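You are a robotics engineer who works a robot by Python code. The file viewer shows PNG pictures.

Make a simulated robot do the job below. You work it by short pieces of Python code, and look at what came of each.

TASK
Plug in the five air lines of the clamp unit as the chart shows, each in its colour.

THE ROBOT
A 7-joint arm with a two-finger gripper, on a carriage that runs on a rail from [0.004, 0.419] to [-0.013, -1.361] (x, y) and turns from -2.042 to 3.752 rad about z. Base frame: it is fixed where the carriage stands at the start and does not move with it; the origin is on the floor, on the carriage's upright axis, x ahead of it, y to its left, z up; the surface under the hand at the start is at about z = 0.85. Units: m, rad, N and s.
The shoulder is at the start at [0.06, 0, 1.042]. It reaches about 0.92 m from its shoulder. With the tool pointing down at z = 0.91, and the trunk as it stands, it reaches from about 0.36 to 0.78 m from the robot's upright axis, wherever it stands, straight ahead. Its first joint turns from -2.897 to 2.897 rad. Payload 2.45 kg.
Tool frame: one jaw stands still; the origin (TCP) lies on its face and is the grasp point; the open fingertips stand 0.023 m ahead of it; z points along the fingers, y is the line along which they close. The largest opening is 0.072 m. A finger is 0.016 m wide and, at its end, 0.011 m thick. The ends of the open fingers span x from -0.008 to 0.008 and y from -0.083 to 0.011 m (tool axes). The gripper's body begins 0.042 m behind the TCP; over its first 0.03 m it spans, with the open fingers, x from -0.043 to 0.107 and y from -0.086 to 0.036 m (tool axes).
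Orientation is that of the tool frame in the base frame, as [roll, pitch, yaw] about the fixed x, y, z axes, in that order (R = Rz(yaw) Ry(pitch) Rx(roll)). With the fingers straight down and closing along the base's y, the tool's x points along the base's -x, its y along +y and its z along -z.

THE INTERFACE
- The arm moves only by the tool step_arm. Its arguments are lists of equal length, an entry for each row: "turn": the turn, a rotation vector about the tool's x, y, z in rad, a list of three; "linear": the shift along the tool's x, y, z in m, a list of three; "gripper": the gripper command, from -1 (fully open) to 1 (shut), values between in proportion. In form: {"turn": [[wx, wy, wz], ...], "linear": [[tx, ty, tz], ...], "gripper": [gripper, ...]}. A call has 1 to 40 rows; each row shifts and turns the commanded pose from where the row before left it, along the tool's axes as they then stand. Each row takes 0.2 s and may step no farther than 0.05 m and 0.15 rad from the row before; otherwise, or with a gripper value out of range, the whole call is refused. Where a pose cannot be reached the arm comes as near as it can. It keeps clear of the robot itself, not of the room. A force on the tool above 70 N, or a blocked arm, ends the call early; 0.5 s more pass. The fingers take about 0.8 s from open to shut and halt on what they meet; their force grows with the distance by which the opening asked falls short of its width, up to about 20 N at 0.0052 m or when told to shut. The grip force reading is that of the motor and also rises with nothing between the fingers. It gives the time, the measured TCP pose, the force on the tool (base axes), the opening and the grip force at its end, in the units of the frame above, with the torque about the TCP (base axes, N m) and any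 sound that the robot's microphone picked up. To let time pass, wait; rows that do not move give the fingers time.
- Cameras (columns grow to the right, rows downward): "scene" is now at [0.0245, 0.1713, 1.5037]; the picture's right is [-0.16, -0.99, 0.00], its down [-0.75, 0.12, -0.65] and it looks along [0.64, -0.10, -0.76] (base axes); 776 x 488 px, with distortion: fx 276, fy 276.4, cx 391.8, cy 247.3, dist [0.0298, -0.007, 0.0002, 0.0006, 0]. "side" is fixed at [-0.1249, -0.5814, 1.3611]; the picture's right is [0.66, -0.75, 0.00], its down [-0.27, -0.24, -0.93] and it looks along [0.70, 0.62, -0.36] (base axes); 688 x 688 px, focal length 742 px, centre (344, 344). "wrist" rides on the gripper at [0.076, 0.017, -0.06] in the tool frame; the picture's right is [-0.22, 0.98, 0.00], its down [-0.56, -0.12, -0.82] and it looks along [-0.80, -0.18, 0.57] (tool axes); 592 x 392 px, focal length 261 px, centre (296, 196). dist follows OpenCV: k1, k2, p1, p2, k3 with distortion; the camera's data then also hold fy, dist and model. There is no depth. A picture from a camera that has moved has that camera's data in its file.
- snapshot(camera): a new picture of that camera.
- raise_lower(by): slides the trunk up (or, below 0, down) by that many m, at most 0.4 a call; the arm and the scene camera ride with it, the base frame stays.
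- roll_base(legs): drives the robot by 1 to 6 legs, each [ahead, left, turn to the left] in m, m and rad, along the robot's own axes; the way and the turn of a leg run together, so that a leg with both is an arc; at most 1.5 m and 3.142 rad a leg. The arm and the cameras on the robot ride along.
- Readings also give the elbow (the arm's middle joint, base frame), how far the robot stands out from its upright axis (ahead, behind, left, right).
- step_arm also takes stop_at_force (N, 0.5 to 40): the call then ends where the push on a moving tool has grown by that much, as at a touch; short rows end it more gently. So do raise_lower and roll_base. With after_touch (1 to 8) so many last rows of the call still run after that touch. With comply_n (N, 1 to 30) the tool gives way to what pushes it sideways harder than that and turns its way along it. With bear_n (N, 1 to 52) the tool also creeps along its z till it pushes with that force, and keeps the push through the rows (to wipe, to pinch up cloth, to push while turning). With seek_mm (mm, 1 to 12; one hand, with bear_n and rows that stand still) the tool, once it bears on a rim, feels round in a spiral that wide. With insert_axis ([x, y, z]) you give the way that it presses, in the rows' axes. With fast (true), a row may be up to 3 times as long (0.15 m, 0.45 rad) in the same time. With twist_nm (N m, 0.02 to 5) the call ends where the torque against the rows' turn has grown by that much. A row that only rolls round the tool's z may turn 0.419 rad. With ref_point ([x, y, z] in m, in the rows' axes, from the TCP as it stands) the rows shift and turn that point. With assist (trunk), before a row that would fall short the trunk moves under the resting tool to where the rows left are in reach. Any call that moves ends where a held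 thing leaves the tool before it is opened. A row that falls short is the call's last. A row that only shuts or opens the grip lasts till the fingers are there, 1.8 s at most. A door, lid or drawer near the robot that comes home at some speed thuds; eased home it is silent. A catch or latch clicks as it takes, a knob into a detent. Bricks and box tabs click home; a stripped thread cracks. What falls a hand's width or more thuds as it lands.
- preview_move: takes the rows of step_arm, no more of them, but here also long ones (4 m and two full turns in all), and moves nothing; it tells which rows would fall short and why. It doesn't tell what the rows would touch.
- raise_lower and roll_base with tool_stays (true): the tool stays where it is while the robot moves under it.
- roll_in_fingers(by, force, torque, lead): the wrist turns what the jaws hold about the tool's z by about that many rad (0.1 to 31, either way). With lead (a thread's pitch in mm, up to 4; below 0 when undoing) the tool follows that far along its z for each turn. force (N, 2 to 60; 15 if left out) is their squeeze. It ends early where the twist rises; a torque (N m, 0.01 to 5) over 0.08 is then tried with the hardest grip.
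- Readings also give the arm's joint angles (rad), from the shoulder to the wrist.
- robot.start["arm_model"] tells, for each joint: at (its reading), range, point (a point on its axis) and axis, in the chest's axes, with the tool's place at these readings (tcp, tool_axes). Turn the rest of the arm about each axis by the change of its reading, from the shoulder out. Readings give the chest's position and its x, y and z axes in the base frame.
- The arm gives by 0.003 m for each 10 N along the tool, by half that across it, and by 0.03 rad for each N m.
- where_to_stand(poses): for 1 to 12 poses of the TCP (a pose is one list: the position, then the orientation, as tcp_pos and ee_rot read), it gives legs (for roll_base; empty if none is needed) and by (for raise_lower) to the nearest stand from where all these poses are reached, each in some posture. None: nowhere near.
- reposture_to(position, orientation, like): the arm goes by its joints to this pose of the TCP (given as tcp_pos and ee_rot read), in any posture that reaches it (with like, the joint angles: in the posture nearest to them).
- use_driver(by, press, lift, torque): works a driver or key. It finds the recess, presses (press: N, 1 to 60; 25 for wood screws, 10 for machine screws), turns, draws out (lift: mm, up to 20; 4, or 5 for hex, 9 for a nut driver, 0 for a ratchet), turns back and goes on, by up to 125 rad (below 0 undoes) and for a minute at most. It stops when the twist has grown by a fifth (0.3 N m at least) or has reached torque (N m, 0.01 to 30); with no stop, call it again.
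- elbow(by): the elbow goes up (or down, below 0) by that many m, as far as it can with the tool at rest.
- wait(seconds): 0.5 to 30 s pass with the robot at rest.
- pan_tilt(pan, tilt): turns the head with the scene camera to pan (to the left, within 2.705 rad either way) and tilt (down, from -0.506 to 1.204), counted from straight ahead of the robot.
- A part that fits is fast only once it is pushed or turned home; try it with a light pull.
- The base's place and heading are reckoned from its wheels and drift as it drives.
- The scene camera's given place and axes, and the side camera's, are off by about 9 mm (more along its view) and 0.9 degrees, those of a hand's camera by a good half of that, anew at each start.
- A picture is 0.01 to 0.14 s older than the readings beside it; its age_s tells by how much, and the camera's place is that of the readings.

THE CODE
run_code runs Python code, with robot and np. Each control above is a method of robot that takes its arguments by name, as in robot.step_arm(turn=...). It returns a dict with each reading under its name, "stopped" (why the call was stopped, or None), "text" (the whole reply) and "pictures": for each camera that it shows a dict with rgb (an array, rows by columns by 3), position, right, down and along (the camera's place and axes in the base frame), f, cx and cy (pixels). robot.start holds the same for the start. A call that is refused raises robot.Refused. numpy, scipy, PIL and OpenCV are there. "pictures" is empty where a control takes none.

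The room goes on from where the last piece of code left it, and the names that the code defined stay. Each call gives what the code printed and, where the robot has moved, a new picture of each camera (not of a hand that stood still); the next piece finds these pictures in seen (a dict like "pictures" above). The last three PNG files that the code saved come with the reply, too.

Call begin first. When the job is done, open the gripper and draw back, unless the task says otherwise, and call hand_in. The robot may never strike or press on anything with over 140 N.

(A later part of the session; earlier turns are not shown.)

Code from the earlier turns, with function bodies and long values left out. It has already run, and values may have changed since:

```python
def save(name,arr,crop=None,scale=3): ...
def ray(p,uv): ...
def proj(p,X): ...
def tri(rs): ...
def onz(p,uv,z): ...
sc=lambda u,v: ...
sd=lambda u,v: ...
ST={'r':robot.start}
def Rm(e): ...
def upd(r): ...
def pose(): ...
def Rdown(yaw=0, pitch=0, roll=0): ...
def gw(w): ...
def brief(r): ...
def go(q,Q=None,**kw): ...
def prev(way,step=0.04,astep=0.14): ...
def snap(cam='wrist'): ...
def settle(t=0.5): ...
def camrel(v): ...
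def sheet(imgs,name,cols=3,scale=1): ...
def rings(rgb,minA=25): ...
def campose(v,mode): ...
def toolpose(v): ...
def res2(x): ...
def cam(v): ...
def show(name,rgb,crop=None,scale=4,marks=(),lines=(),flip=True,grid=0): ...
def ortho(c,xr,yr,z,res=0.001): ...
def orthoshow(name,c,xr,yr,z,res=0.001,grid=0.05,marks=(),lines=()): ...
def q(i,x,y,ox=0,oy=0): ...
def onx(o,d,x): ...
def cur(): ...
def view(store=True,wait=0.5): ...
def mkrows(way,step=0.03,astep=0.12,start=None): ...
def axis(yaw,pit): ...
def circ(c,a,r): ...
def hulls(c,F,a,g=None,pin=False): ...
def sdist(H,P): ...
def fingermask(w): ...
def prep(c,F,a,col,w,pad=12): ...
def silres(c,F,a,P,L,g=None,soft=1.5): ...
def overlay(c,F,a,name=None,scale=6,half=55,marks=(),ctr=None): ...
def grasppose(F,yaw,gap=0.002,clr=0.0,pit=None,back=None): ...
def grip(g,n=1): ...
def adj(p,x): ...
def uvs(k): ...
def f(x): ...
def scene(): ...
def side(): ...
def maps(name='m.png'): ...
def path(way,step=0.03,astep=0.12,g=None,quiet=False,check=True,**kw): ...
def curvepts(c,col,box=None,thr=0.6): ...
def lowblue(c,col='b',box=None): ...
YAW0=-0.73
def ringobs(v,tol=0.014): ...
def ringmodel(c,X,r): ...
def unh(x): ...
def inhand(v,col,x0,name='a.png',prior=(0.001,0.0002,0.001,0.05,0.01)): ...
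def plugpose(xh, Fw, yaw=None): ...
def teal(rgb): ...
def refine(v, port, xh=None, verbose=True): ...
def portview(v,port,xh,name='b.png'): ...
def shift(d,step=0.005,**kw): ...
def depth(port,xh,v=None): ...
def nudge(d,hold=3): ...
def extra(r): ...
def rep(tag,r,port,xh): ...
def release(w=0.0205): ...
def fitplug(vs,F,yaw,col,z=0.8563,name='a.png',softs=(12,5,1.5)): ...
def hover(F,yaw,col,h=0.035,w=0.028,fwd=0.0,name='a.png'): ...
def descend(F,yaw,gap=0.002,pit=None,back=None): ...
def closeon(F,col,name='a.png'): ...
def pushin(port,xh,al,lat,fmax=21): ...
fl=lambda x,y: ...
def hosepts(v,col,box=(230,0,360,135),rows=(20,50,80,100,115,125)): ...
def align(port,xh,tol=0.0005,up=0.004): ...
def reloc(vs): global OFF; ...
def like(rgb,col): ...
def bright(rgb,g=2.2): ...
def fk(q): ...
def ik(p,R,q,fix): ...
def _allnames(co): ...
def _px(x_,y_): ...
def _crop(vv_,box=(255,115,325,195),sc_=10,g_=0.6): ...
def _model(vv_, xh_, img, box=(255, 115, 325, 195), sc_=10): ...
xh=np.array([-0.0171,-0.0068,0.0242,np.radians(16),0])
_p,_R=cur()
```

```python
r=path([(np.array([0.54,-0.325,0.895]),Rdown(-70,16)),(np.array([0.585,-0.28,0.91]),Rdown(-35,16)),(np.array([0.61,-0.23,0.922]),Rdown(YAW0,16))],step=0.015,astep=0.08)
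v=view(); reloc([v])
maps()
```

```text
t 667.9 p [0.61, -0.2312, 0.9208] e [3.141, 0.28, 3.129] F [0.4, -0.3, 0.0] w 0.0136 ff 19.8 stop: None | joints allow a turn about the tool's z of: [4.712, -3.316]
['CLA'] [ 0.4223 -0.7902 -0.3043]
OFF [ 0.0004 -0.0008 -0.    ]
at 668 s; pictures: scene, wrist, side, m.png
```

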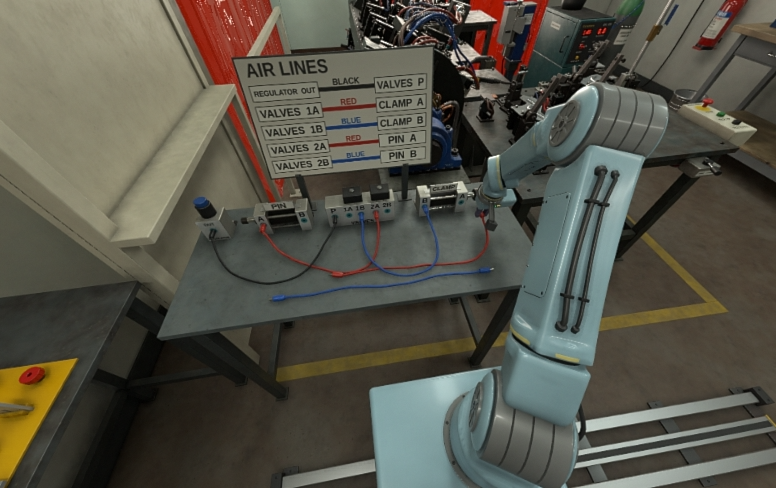

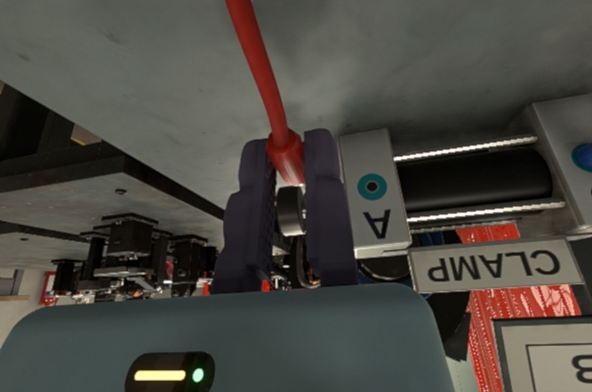

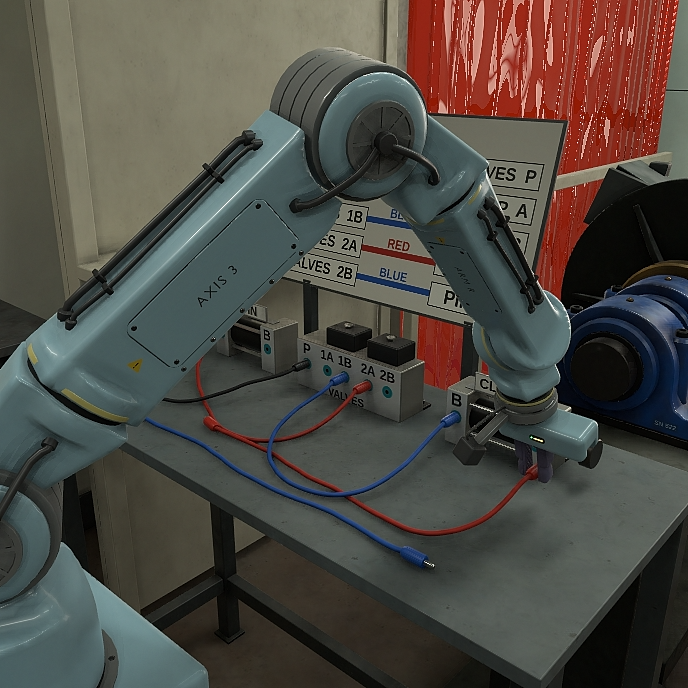

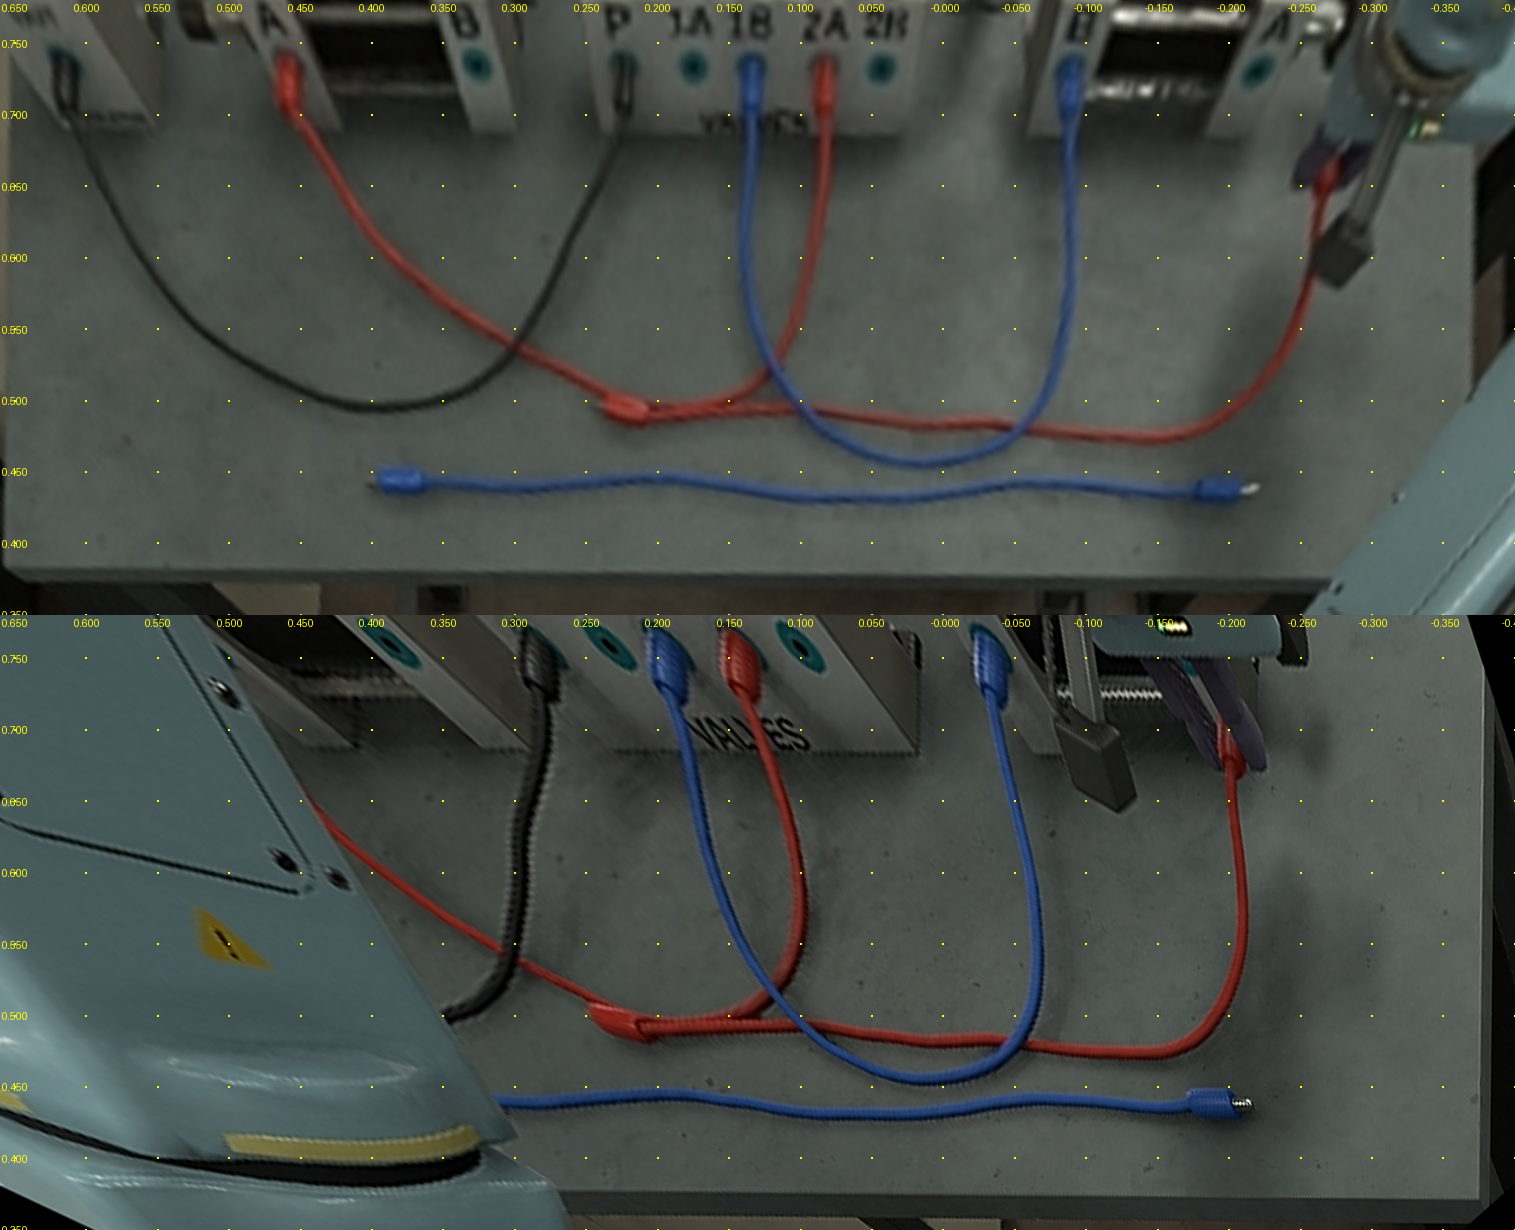

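```python
_x=inhand(v,'r',xh,name='c.png'); print(_x)
al,lat=align('CLA',xh)
print(al,lat)
```

```text
in hand F [-0.0158 -0.0071  0.0238] pitch 16.1 yaw 0.0 cost 45.2
[-0.0158 -0.0071  0.0238  0.2816  0.0007]
pose correction [ 0.0002 -0.0005  0.0008  0.0004 -0.      0.0003] rings []
tip - port: along -0.0124 lateral [-0.0005  0.0015] axis [ 1.     -0.0092  0.0008]
pose correction [-0.0001 -0.0003  0.0002  0.     -0.0001  0.    ] rings []
tip - port: along -0.0072 lateral [0.0002 0.    ] axis [ 1.     -0.0089  0.0011]
-0.007158733240500818 [0.     0.0002 0.    ]
at 673 s; pictures: scene, wrist, side, c.png, a.png, b.png
```

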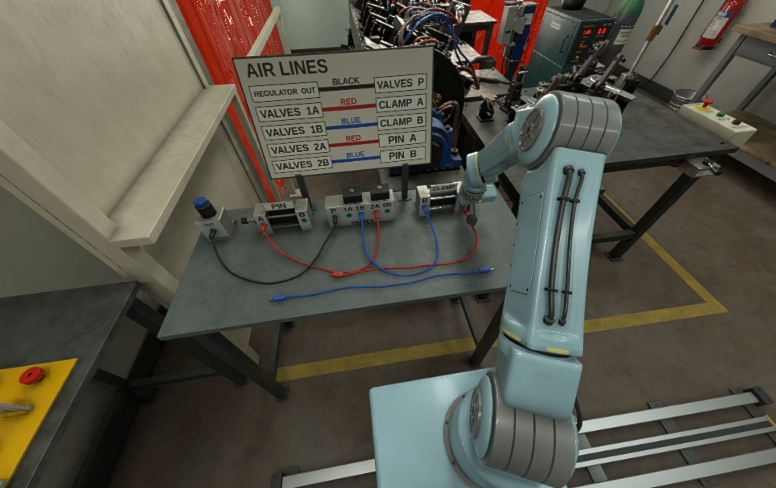

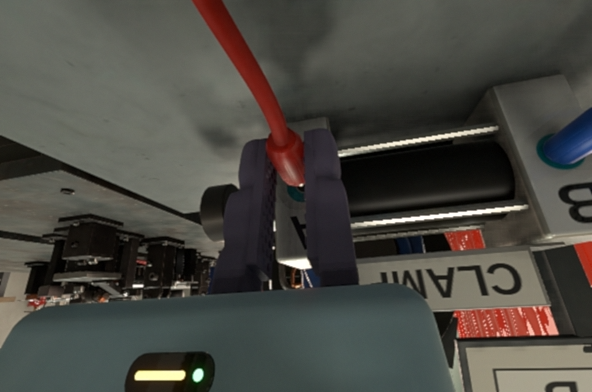

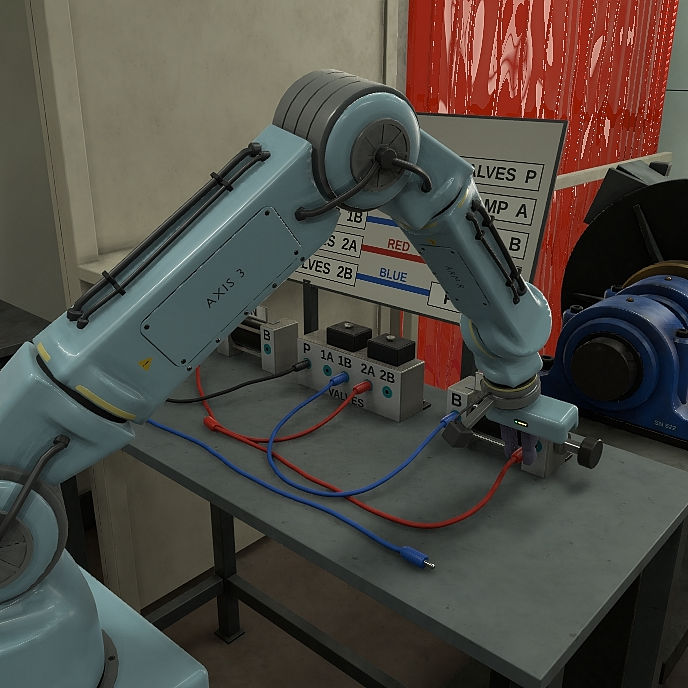

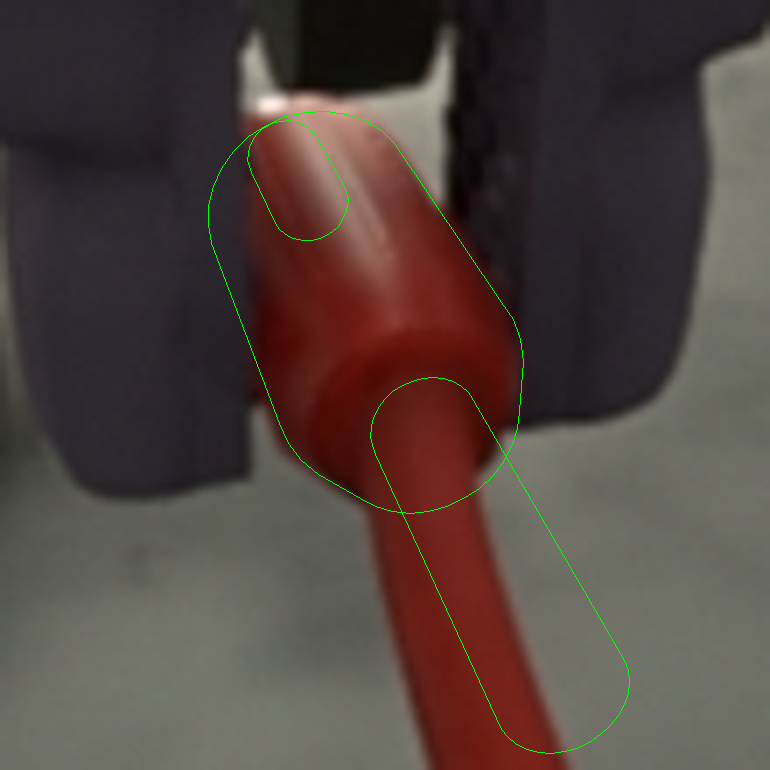

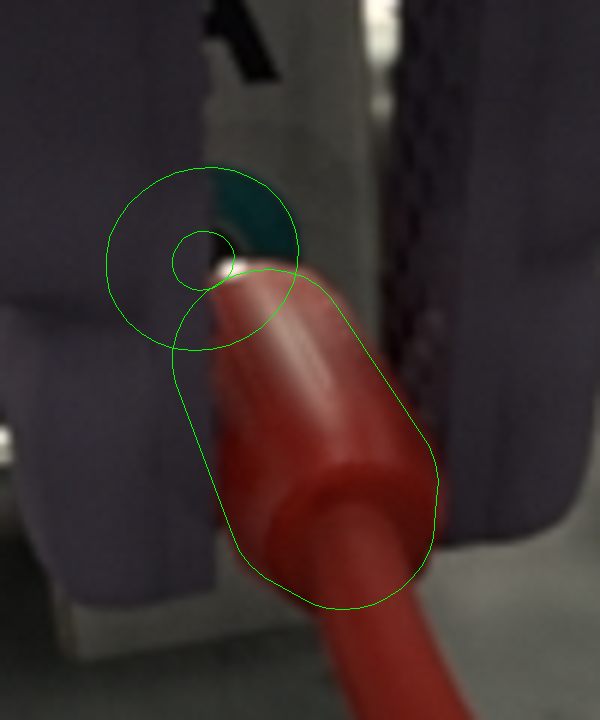

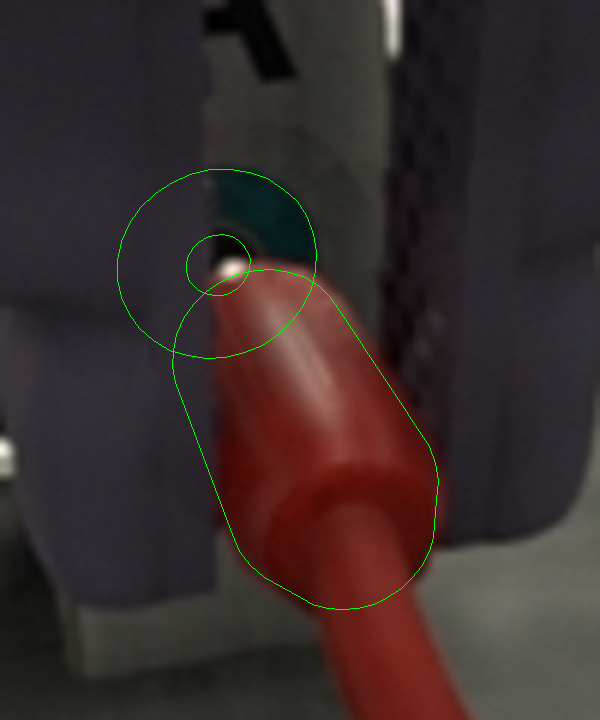

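```python
ok=pushin('CLA',xh,al,lat)
print(ok)
```

```text
in [-11.4   1.4  -0.9] [0.42 0.06 0.  ] 0.0136 {} 
in [-10.8   0.7  -1. ] [ 0.3   0.22 -0.36] 0.0136 {} 
in [-9.3 -0.4 -0.9] [ 0.4  -0.26 -0.18] 0.0136 {} 
in [-10.2   2.1  -1.7] [ 0.42  0.25 -0.27] 0.0136 {} 
in [-8.6  0.3 -1. ] [ 0.02 -0.07 -0.12] 0.0136 {} 
in [-7.1  1.6 -2.9] [-0.89 -1.93 -1.06] 0.0136 {} 
in [-7.1  0.3 -1.3] [-2.35 -2.42 -0.01] 0.0136 {} 
in [-5.8 -0.5 -1.3] [-3.34 -1.77 -0.39] 0.0136 {} 
in [-5.2  0.   0.1] [-4.34 -1.09 -1.36] 0.0136 {} 
in [-4.   0.2 -0.5] [-3.94 -1.13 -1.32] 0.0136 {} 
in [-3.8  0.1 -0.5] [-5.09  0.39 -1.08] 0.0136 {} 
in [-3.4  0.5 -0.8] [-6.59 -0.36 -0.97] 0.0136 {} 
in [-3.2  0.5 -0.8] [-7.66  0.59 -0.84] 0.0136 {} 
in [-1.9 -0.3 -1.7] [-9.7   0.38 -0.62] 0.0136 {} 
in [-1.7 -0.3 -1.7] [-10.14  -0.37  -0.55] 0.0136 {} 
in [-1.2 -0.  -1.9] [-12.66  -0.14   0.98] 0.0136 {} 
in [ 0.8 -0.3 -1.4] [-9.52  0.38  0.61] 0.0136 {} 
in [ 1.8 -0.2 -1.3] [-10.17   0.21   0.06] 0.0136 {'heard': 'snap'} 
in [ 1.9 -0.2 -1.4] [-11.77  -0.13   0.54] 0.0136 {} 
in [ 1.9 -0.4 -1.3] [-16.61   0.95   0.92] 0.0136 {} 
back [ 2.  -0.3 -1.4] [-10.87  -0.59   0.33] 0.0136 {} 
back [ 2.  -0.4 -1.3] [-6.07 -0.86 -0.19] 0.0136 {} 
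back [ 2.  -0.3 -1.4] [-0.55 -0.49 -0.24] 0.0136 {} 
back [ 2.  -0.3 -1.4] [ 5.43 -1.21 -0.44] 0.0136 {} 
moved under pull -9.696618354571441e-05
relax [ 2.  -0.3 -1.4] [-0.22 -1.91  0.16] 0.0136 {} 
True
at 692 s; pictures: scene, wrist, side
```

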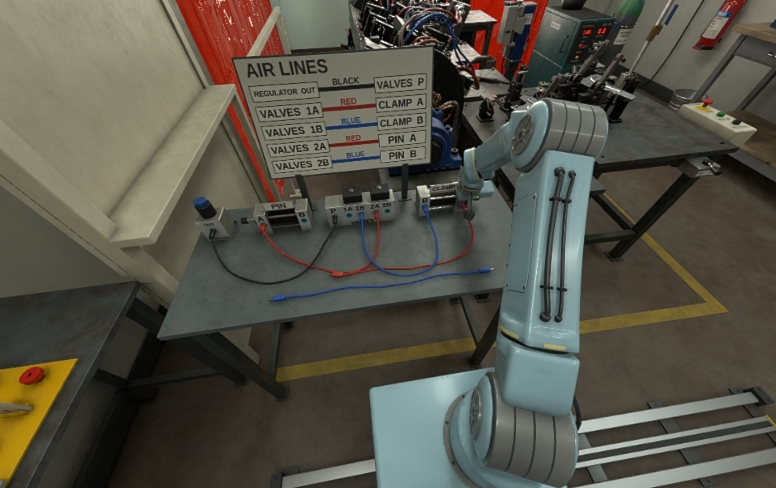

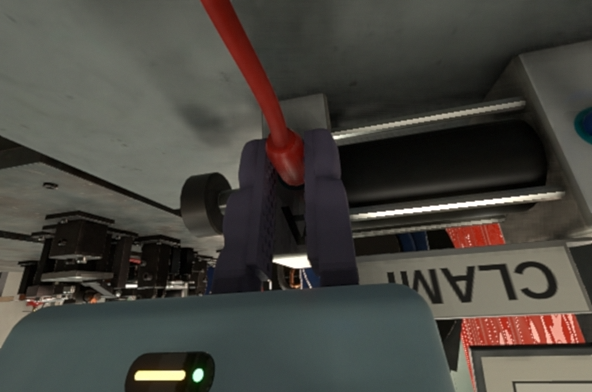

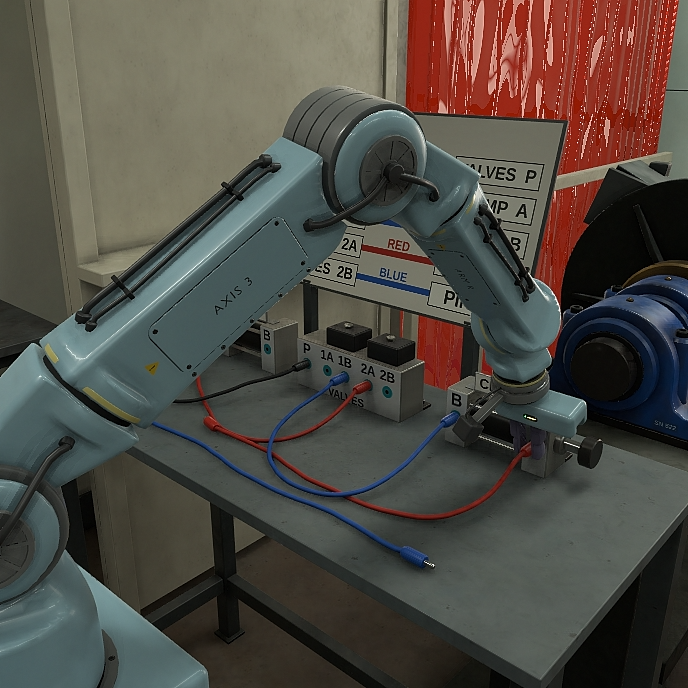

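```python
release()
v=view()
r=path([(np.array([0.58,-0.15,0.975]),Rdown(0,14))],g=gw(0.028))
r=upd(robot.roll_base(legs=[[0,0.16,0]])); print(ST['r']['robot x, y, heading'])
v=view(); print(cur())
r=path([(np.array([0.58,0.10,0.965]),Rdown(0,14))])
v=view(); reloc([v])
r=path([(np.array([0.50,0.20,0.955]),Rdown(80,10))])
v=view(); va=v
orthoshow('o.png',cam(v),(0.42,0.60),(0.10,0.34),0.855,0.00025,0.01)
```

```text
t 692.4 p [0.669, -0.1909, 0.9118] e [-3.139, 0.282, 3.131] F [-0.2, -0.4, -0.3] w 0.0208 ff 0.0 stop: None | mean force: [-0.1, -1.04, 0.07] ; joints allow a turn about the tool's z of: [4.538, -3.316]
t 695.1 p [0.6442, -0.1884, 0.9614] e [-3.139, 0.282, 3.131] F [0.3, -0.5, 0.7] w 0.0208 ff 0.1 stop: None | joints allow a turn about the tool's z of: [4.712, -3.142]
t 696.7 p [0.5787, -0.1513, 0.9744] e [3.139, 0.244, 3.14] F [-0.5, 0.4, -0.2] w 0.0273 ff 0.1 stop: None | joints allow a turn about the tool's z of: [5.411, -3.316]
[0.0014, 0.1113, -0.004]
(array([0.5795, 0.0096, 0.9739]), array([[-0.9705, -0.0009,  0.241 ],
       [-0.0003,  1.    ,  0.0026],
       [-0.241 ,  0.0025, -0.9705]]))
t 700.1 p [0.5798, 0.0996, 0.9649] e [3.139, 0.244, -3.141] F [-0.1, 0.1, 0.8] w 0.0273 ff 0.2 stop: None | joints allow a turn about the tool's z of: [5.236, -3.665]
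['1A', '2B'] [1.0126 0.6916 0.0099]
OFF [0.001  0.0007 0.    ]
t 703.5 p [0.5, 0.1985, 0.9556] e [-3.136, 0.174, -1.746] F [0.2, -0.4, -1.0] w 0.0273 ff 0.1 stop: None | joints allow a turn about the tool's z of: [6.283, -2.443]
at 704 s; pictures: scene, wrist, side, o.png
```

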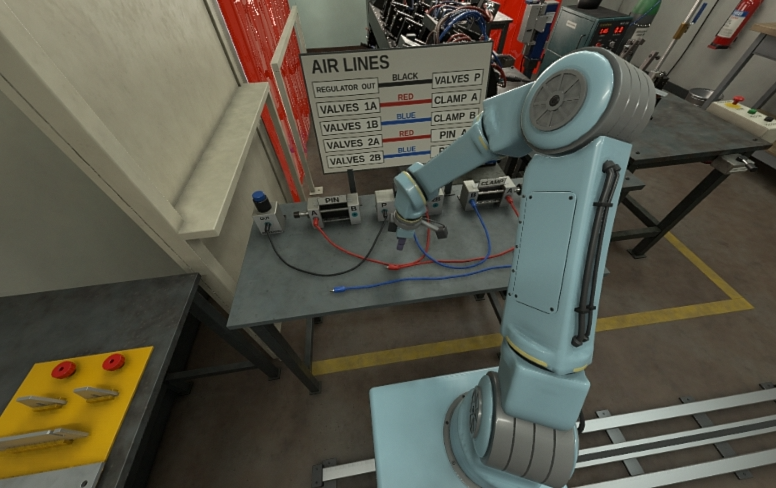

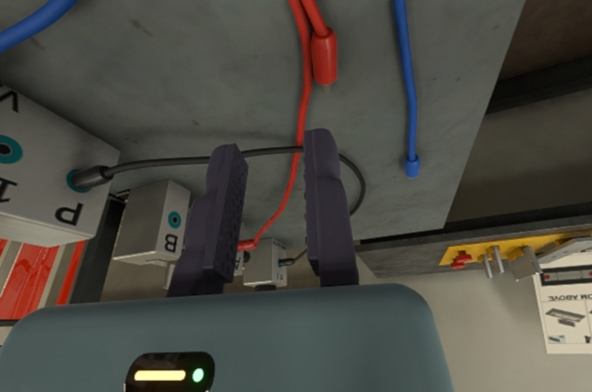

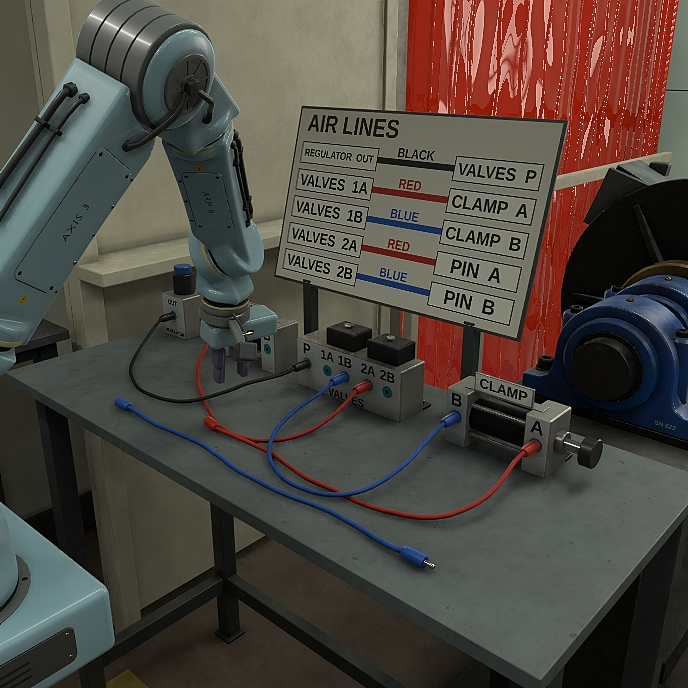

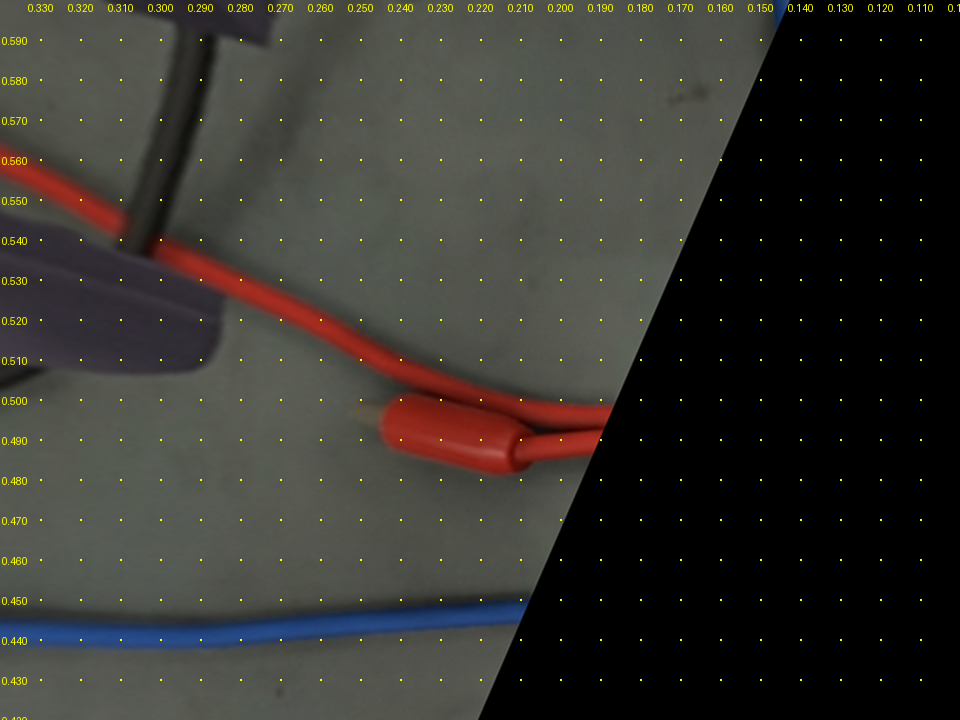

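```python
Fp=np.array([0.4945,0.2405,0.8563]); yp=76
def _cage(F_,yaw_,ztip,gapfix=0.004,pit=0,back=0.017):
    R_=Rdown(yaw_,pit); a_=np.array([np.cos(np.radians(yaw_)),np.sin(np.radians(yaw_)),0]); l_=np.array([-a_[1],a_[0],0])
    tip_=F_-a_*back+l_*(0.007+gapfix); tip_[2]=ztip
    return tip_-R_[:,2]*0.023,R_
_p,_R=_cage(Fp,yp,0.8502+0.036)
go(_p,_R,g=gw(0.023),quiet=True)
v=view(); vb=v
print(cur(),ST['r']['width'])
orthoshow('o.png',cam(v),(0.45,0.54),(0.17,0.29),0.8563,0.000125,0.01)
_F,_y=fitplug([v],Fp,yp,'r',softs=(3,1.5))
```

```text
(array([0.4798, 0.2277, 0.9092]), array([[-0.2433, -0.9699,  0.0031],
       [-0.9699,  0.2433,  0.0025],
       [-0.0032, -0.0024, -1.    ]])) 0.023
plug [0.4945 0.2383 0.8563] yaw 76.7 cost 160.4
at 705 s; pictures: scene, wrist, side, o.png, a.png
```

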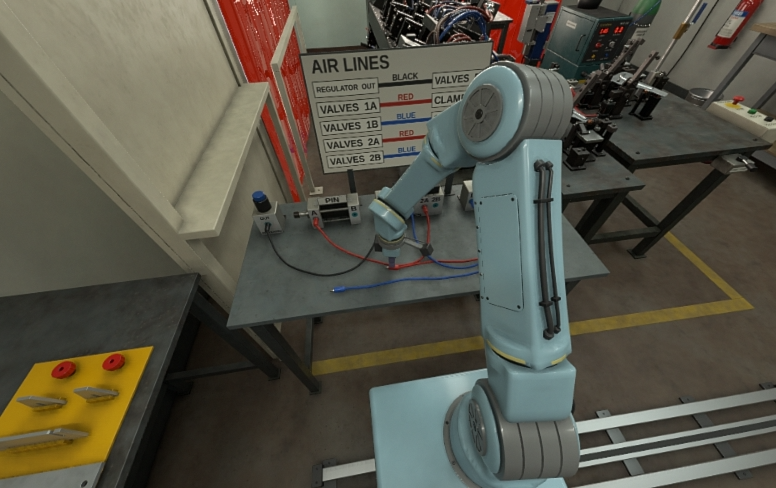

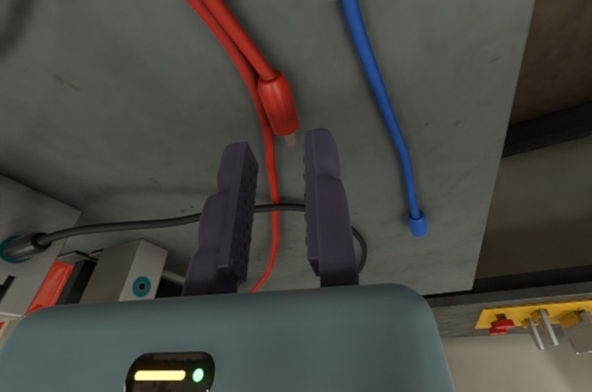

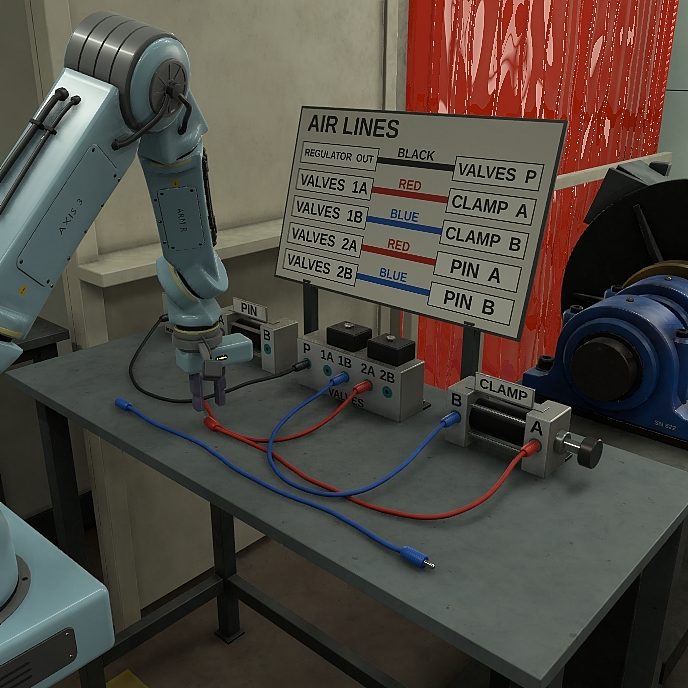

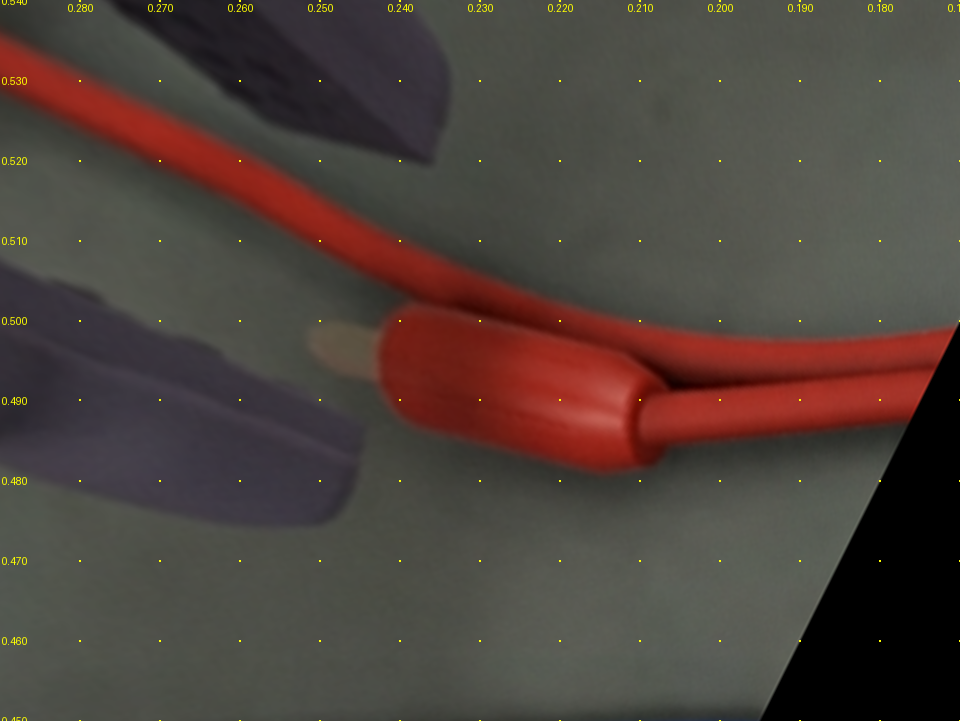

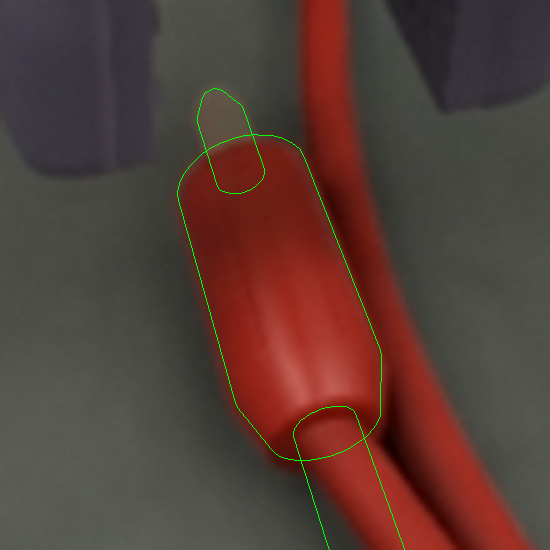

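```python
Fp=np.array([0.4945,0.2383,0.8563]); yp=76.7
_p,_R=_cage(Fp,yp,0.8502+0.016,gapfix=0.0025,back=0.015)
go(_p,_R,g=gw(0.0275),quiet=True,step=0.01)
v=view(); print(cur()[0]-_p)
_p2,_=_cage(Fp,yp,0.8502-0.003,gapfix=0.0025,back=0.015)
r=go(_p2,_R,step=0.002,stop_at_force=3)
v=view(); print(cur(),ST['r'].get('mean force'))
ZTOUCH=cur()[0][2]
_crop(v,(225,85,365,225),6).save('c.png')
```

```text
[-0.0002 -0.0021  0.0002]
t 709.4 p [0.4838, 0.2247, 0.8723] e [-3.141, -0.001, -1.806] F [-0.2, -0.1, 0.8] w 0.0277 ff 0.2 stop: stopped in row 10: the force on the tool changed by as much as was asked; the commanded pose now lies on the row's line, as far along as the tool got | joints allow a turn about the tool's z of: [6.283, -2.618] ; stopped in row 10: the force on the tool changed by as much as was asked; the commanded pose now lies on the row's line, as far along as the tool got
(array([0.4837, 0.2251, 0.8728]), array([[-0.2323, -0.9727,  0.0006],
       [-0.9727,  0.2323, -0.0011],
       [ 0.0009, -0.0009, -1.    ]])) [-0.08, -0.12, 0.09]
at 710 s; pictures: scene, wrist, side, c.png
```

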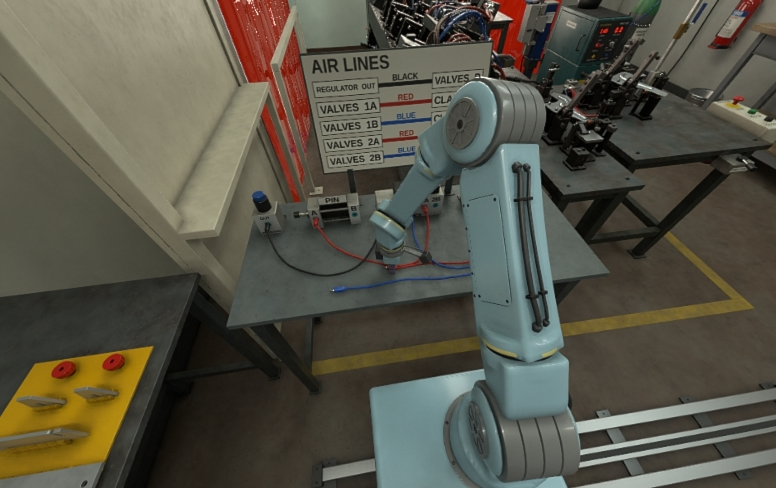

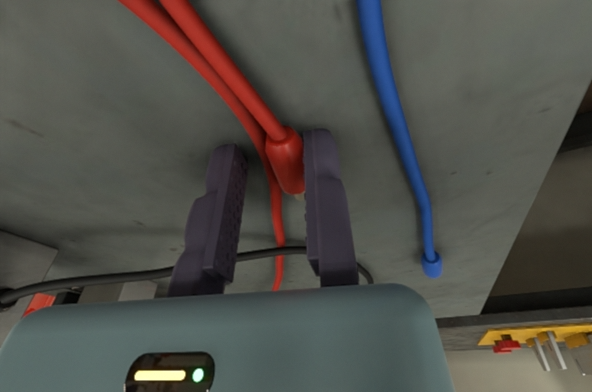

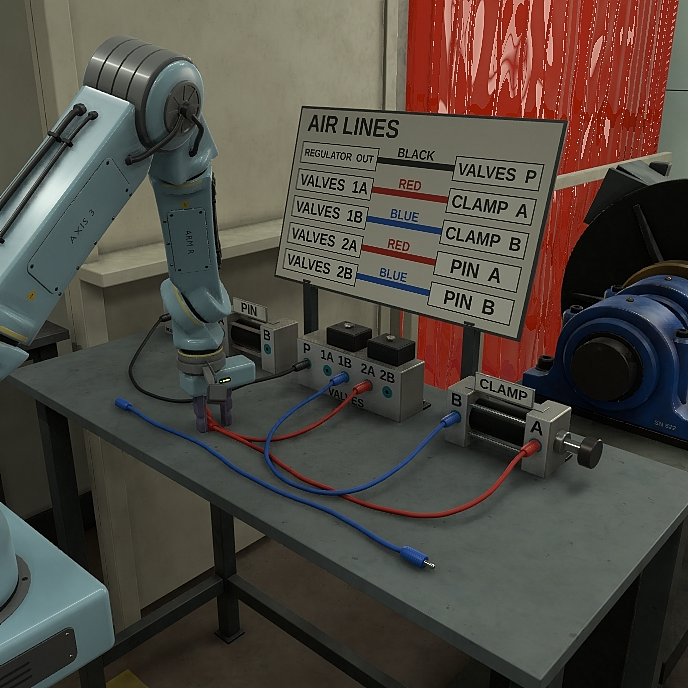

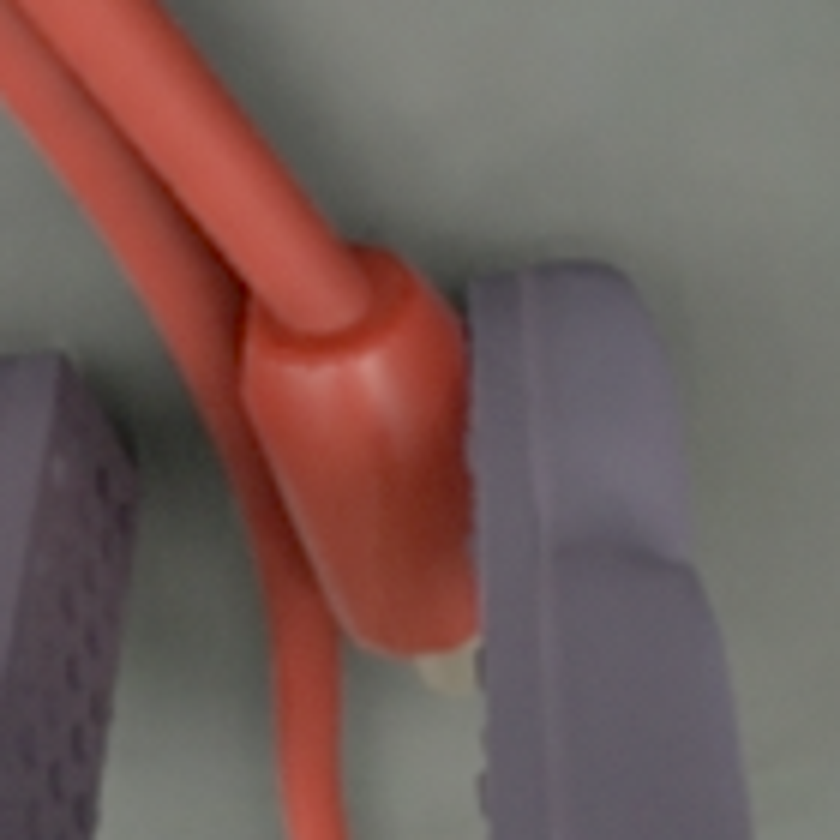

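```python
_p,_R=cur()
_t=_p.copy(); _t[2]=0.8789
go(_t,_R,step=0.002,quiet=True)
for _i in range(3):
    v=view(); _e=_t-cur()[0]; print(_e)
    if abs(_e[2])<0.0004: break
    nudge(np.array([0,0,_e[2]]))
grip(gw(0.018)); print(ST['r']['width'],ST['r']['finger_force'])
v=view(); _crop(v,(225,85,365,225),6).save('c.png')
```

```text
[ 0.0015 -0.0011 -0.0009]
[ 0.0009 -0.0008  0.0004]
[ 0.0009 -0.0009  0.0004]
t 715.9 p [0.4833, 0.2265, 0.8794] e [-3.14, -0.001, -1.806] F [-0.1, 0.7, -0.2] w 0.0177 ff 0.1 stop: None | mean force: [-0.06, 0.06, 0.3] ; joints allow a turn about the tool's z of: [6.283, -2.618]
0.0177 0.1
at 716 s; pictures: scene, wrist, side, c.png
```

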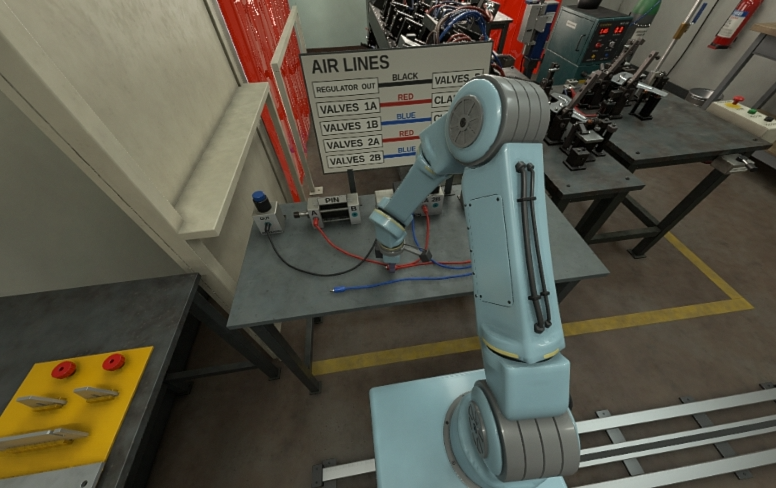

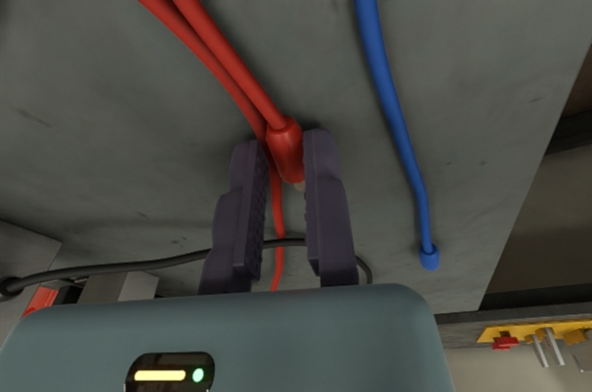

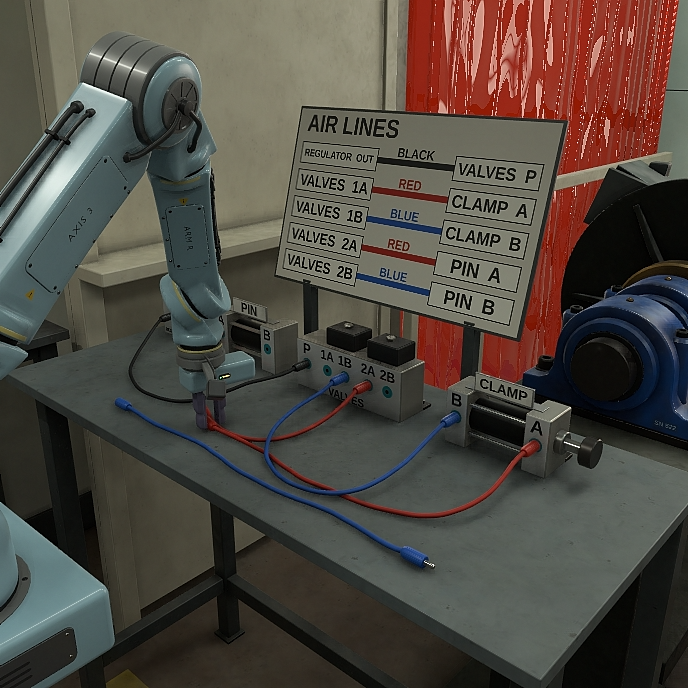

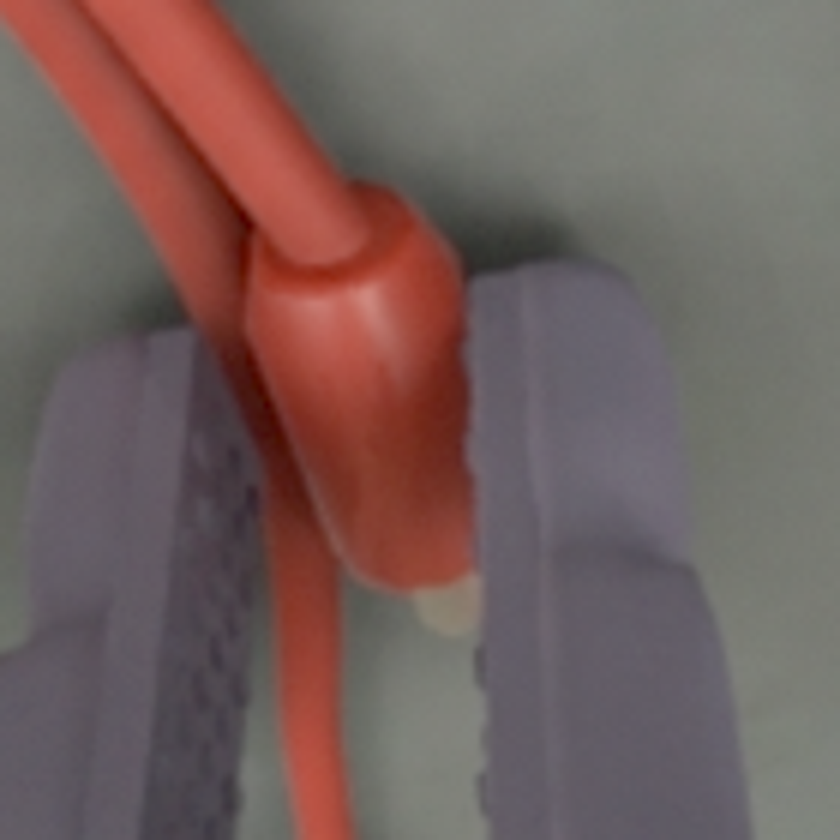

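```python
grip(gw(0.012)); print(ST['r']['width'],ST['r']['finger_force'])
v=view(); _p,_R=cur()
r=go(_p+np.array([-0.014,0.012,0.0003]),Rdown(84,0),step=0.004,astep=0.03)
v=view(); _crop(v,(225,85,365,225),6).save('c.png')
```

```text
t 717.0 p [0.4833, 0.2265, 0.8794] e [-3.14, -0.001, -1.806] F [-0.6, 0.8, 0.5] w 0.0138 ff 7.4 stop: None | mean force: [0.24, -0.32, -0.04] ; joints allow a turn about the tool's z of: [6.283, -2.618]
0.0138 7.4
t 718.9 p [0.4686, 0.2387, 0.8793] e [-3.14, -0.003, -1.679] F [0.4, -0.8, -0.7] w 0.0138 ff 7.4 stop: None | joints allow a turn about the tool's z of: [6.283, -2.618]
at 719 s; pictures: scene, wrist, side, c.png
```

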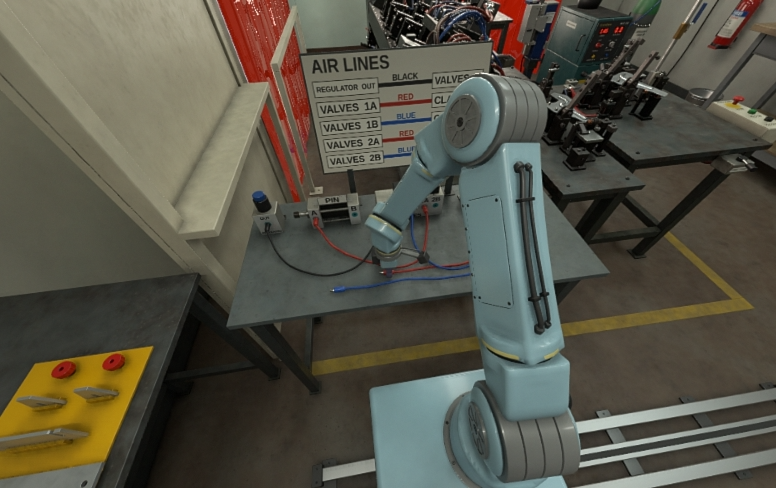

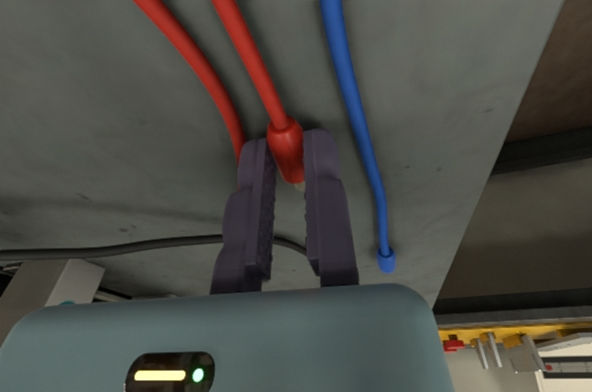

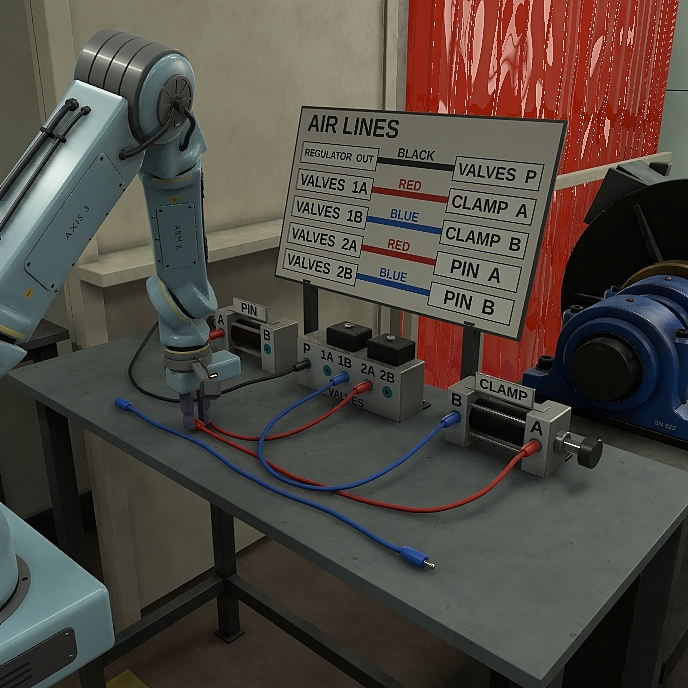

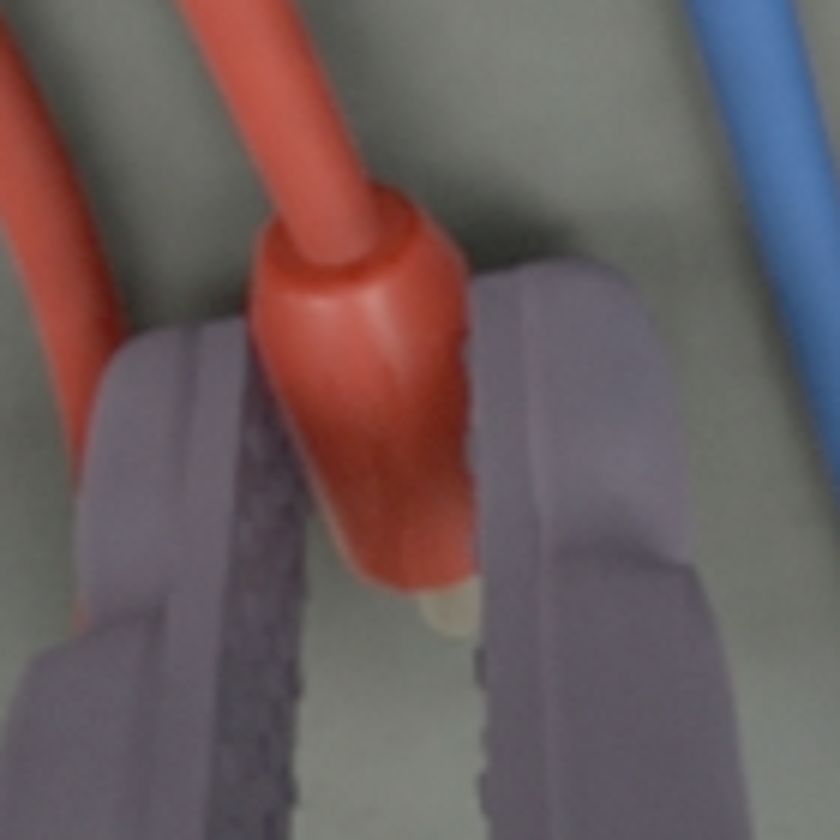

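```python
_p,_R=cur()
r=go(np.array([0.4705,0.263,0.8792]),Rdown(88,0),step=0.005,astep=0.03)
v=view()
grip(gw(0.021))
v=view(); _p,_R=cur()
r=path([(_p+[-0.002,0,0],_R),(_p+[-0.002,0,0.025],_R)],step=0.01)
v=view()
_F,_y=fitplug([v],np.array([0.478,0.277,0.8563]),88,'r',softs=(4,1.5),name='b.png')
Fp,yp=hover(_F,_y,'r',h=0.026)
v=view()
orthoshow('o.png',cam(v),(0.42,0.56),(0.20,0.34),0.855,0.0002,0.01)
```

```text
t 720.7 p [0.4705, 0.2622, 0.8791] e [-3.141, 0.0, -1.6] F [-0.2, -0.7, 0.0] w 0.0138 ff 7.8 stop: None | joints allow a turn about the tool's z of: [6.283, -2.443]
t 721.7 p [0.4707, 0.2621, 0.8791] e [-3.141, 0.0, -1.6] F [0.1, 0.1, 0.3] w 0.0209 ff 0.0 stop: None | mean force: [-0.11, 0.0, 0.14] ; joints allow a turn about the tool's z of: [6.283, -2.443]
t 723.4 p [0.4676, 0.2603, 0.905] e [-3.141, 0.0, -1.602] F [-0.3, 0.6, 0.0] w 0.0209 ff 0.0 stop: None | joints allow a turn about the tool's z of: [6.283, -2.443]
plug [0.4778 0.2769 0.8563] yaw 88.2 cost 30.3
plug [0.4785 0.2787 0.8563] yaw 88.6 cost 24.6
at 726 s; pictures: scene, wrist, side, b.png, a.png, o.png
```

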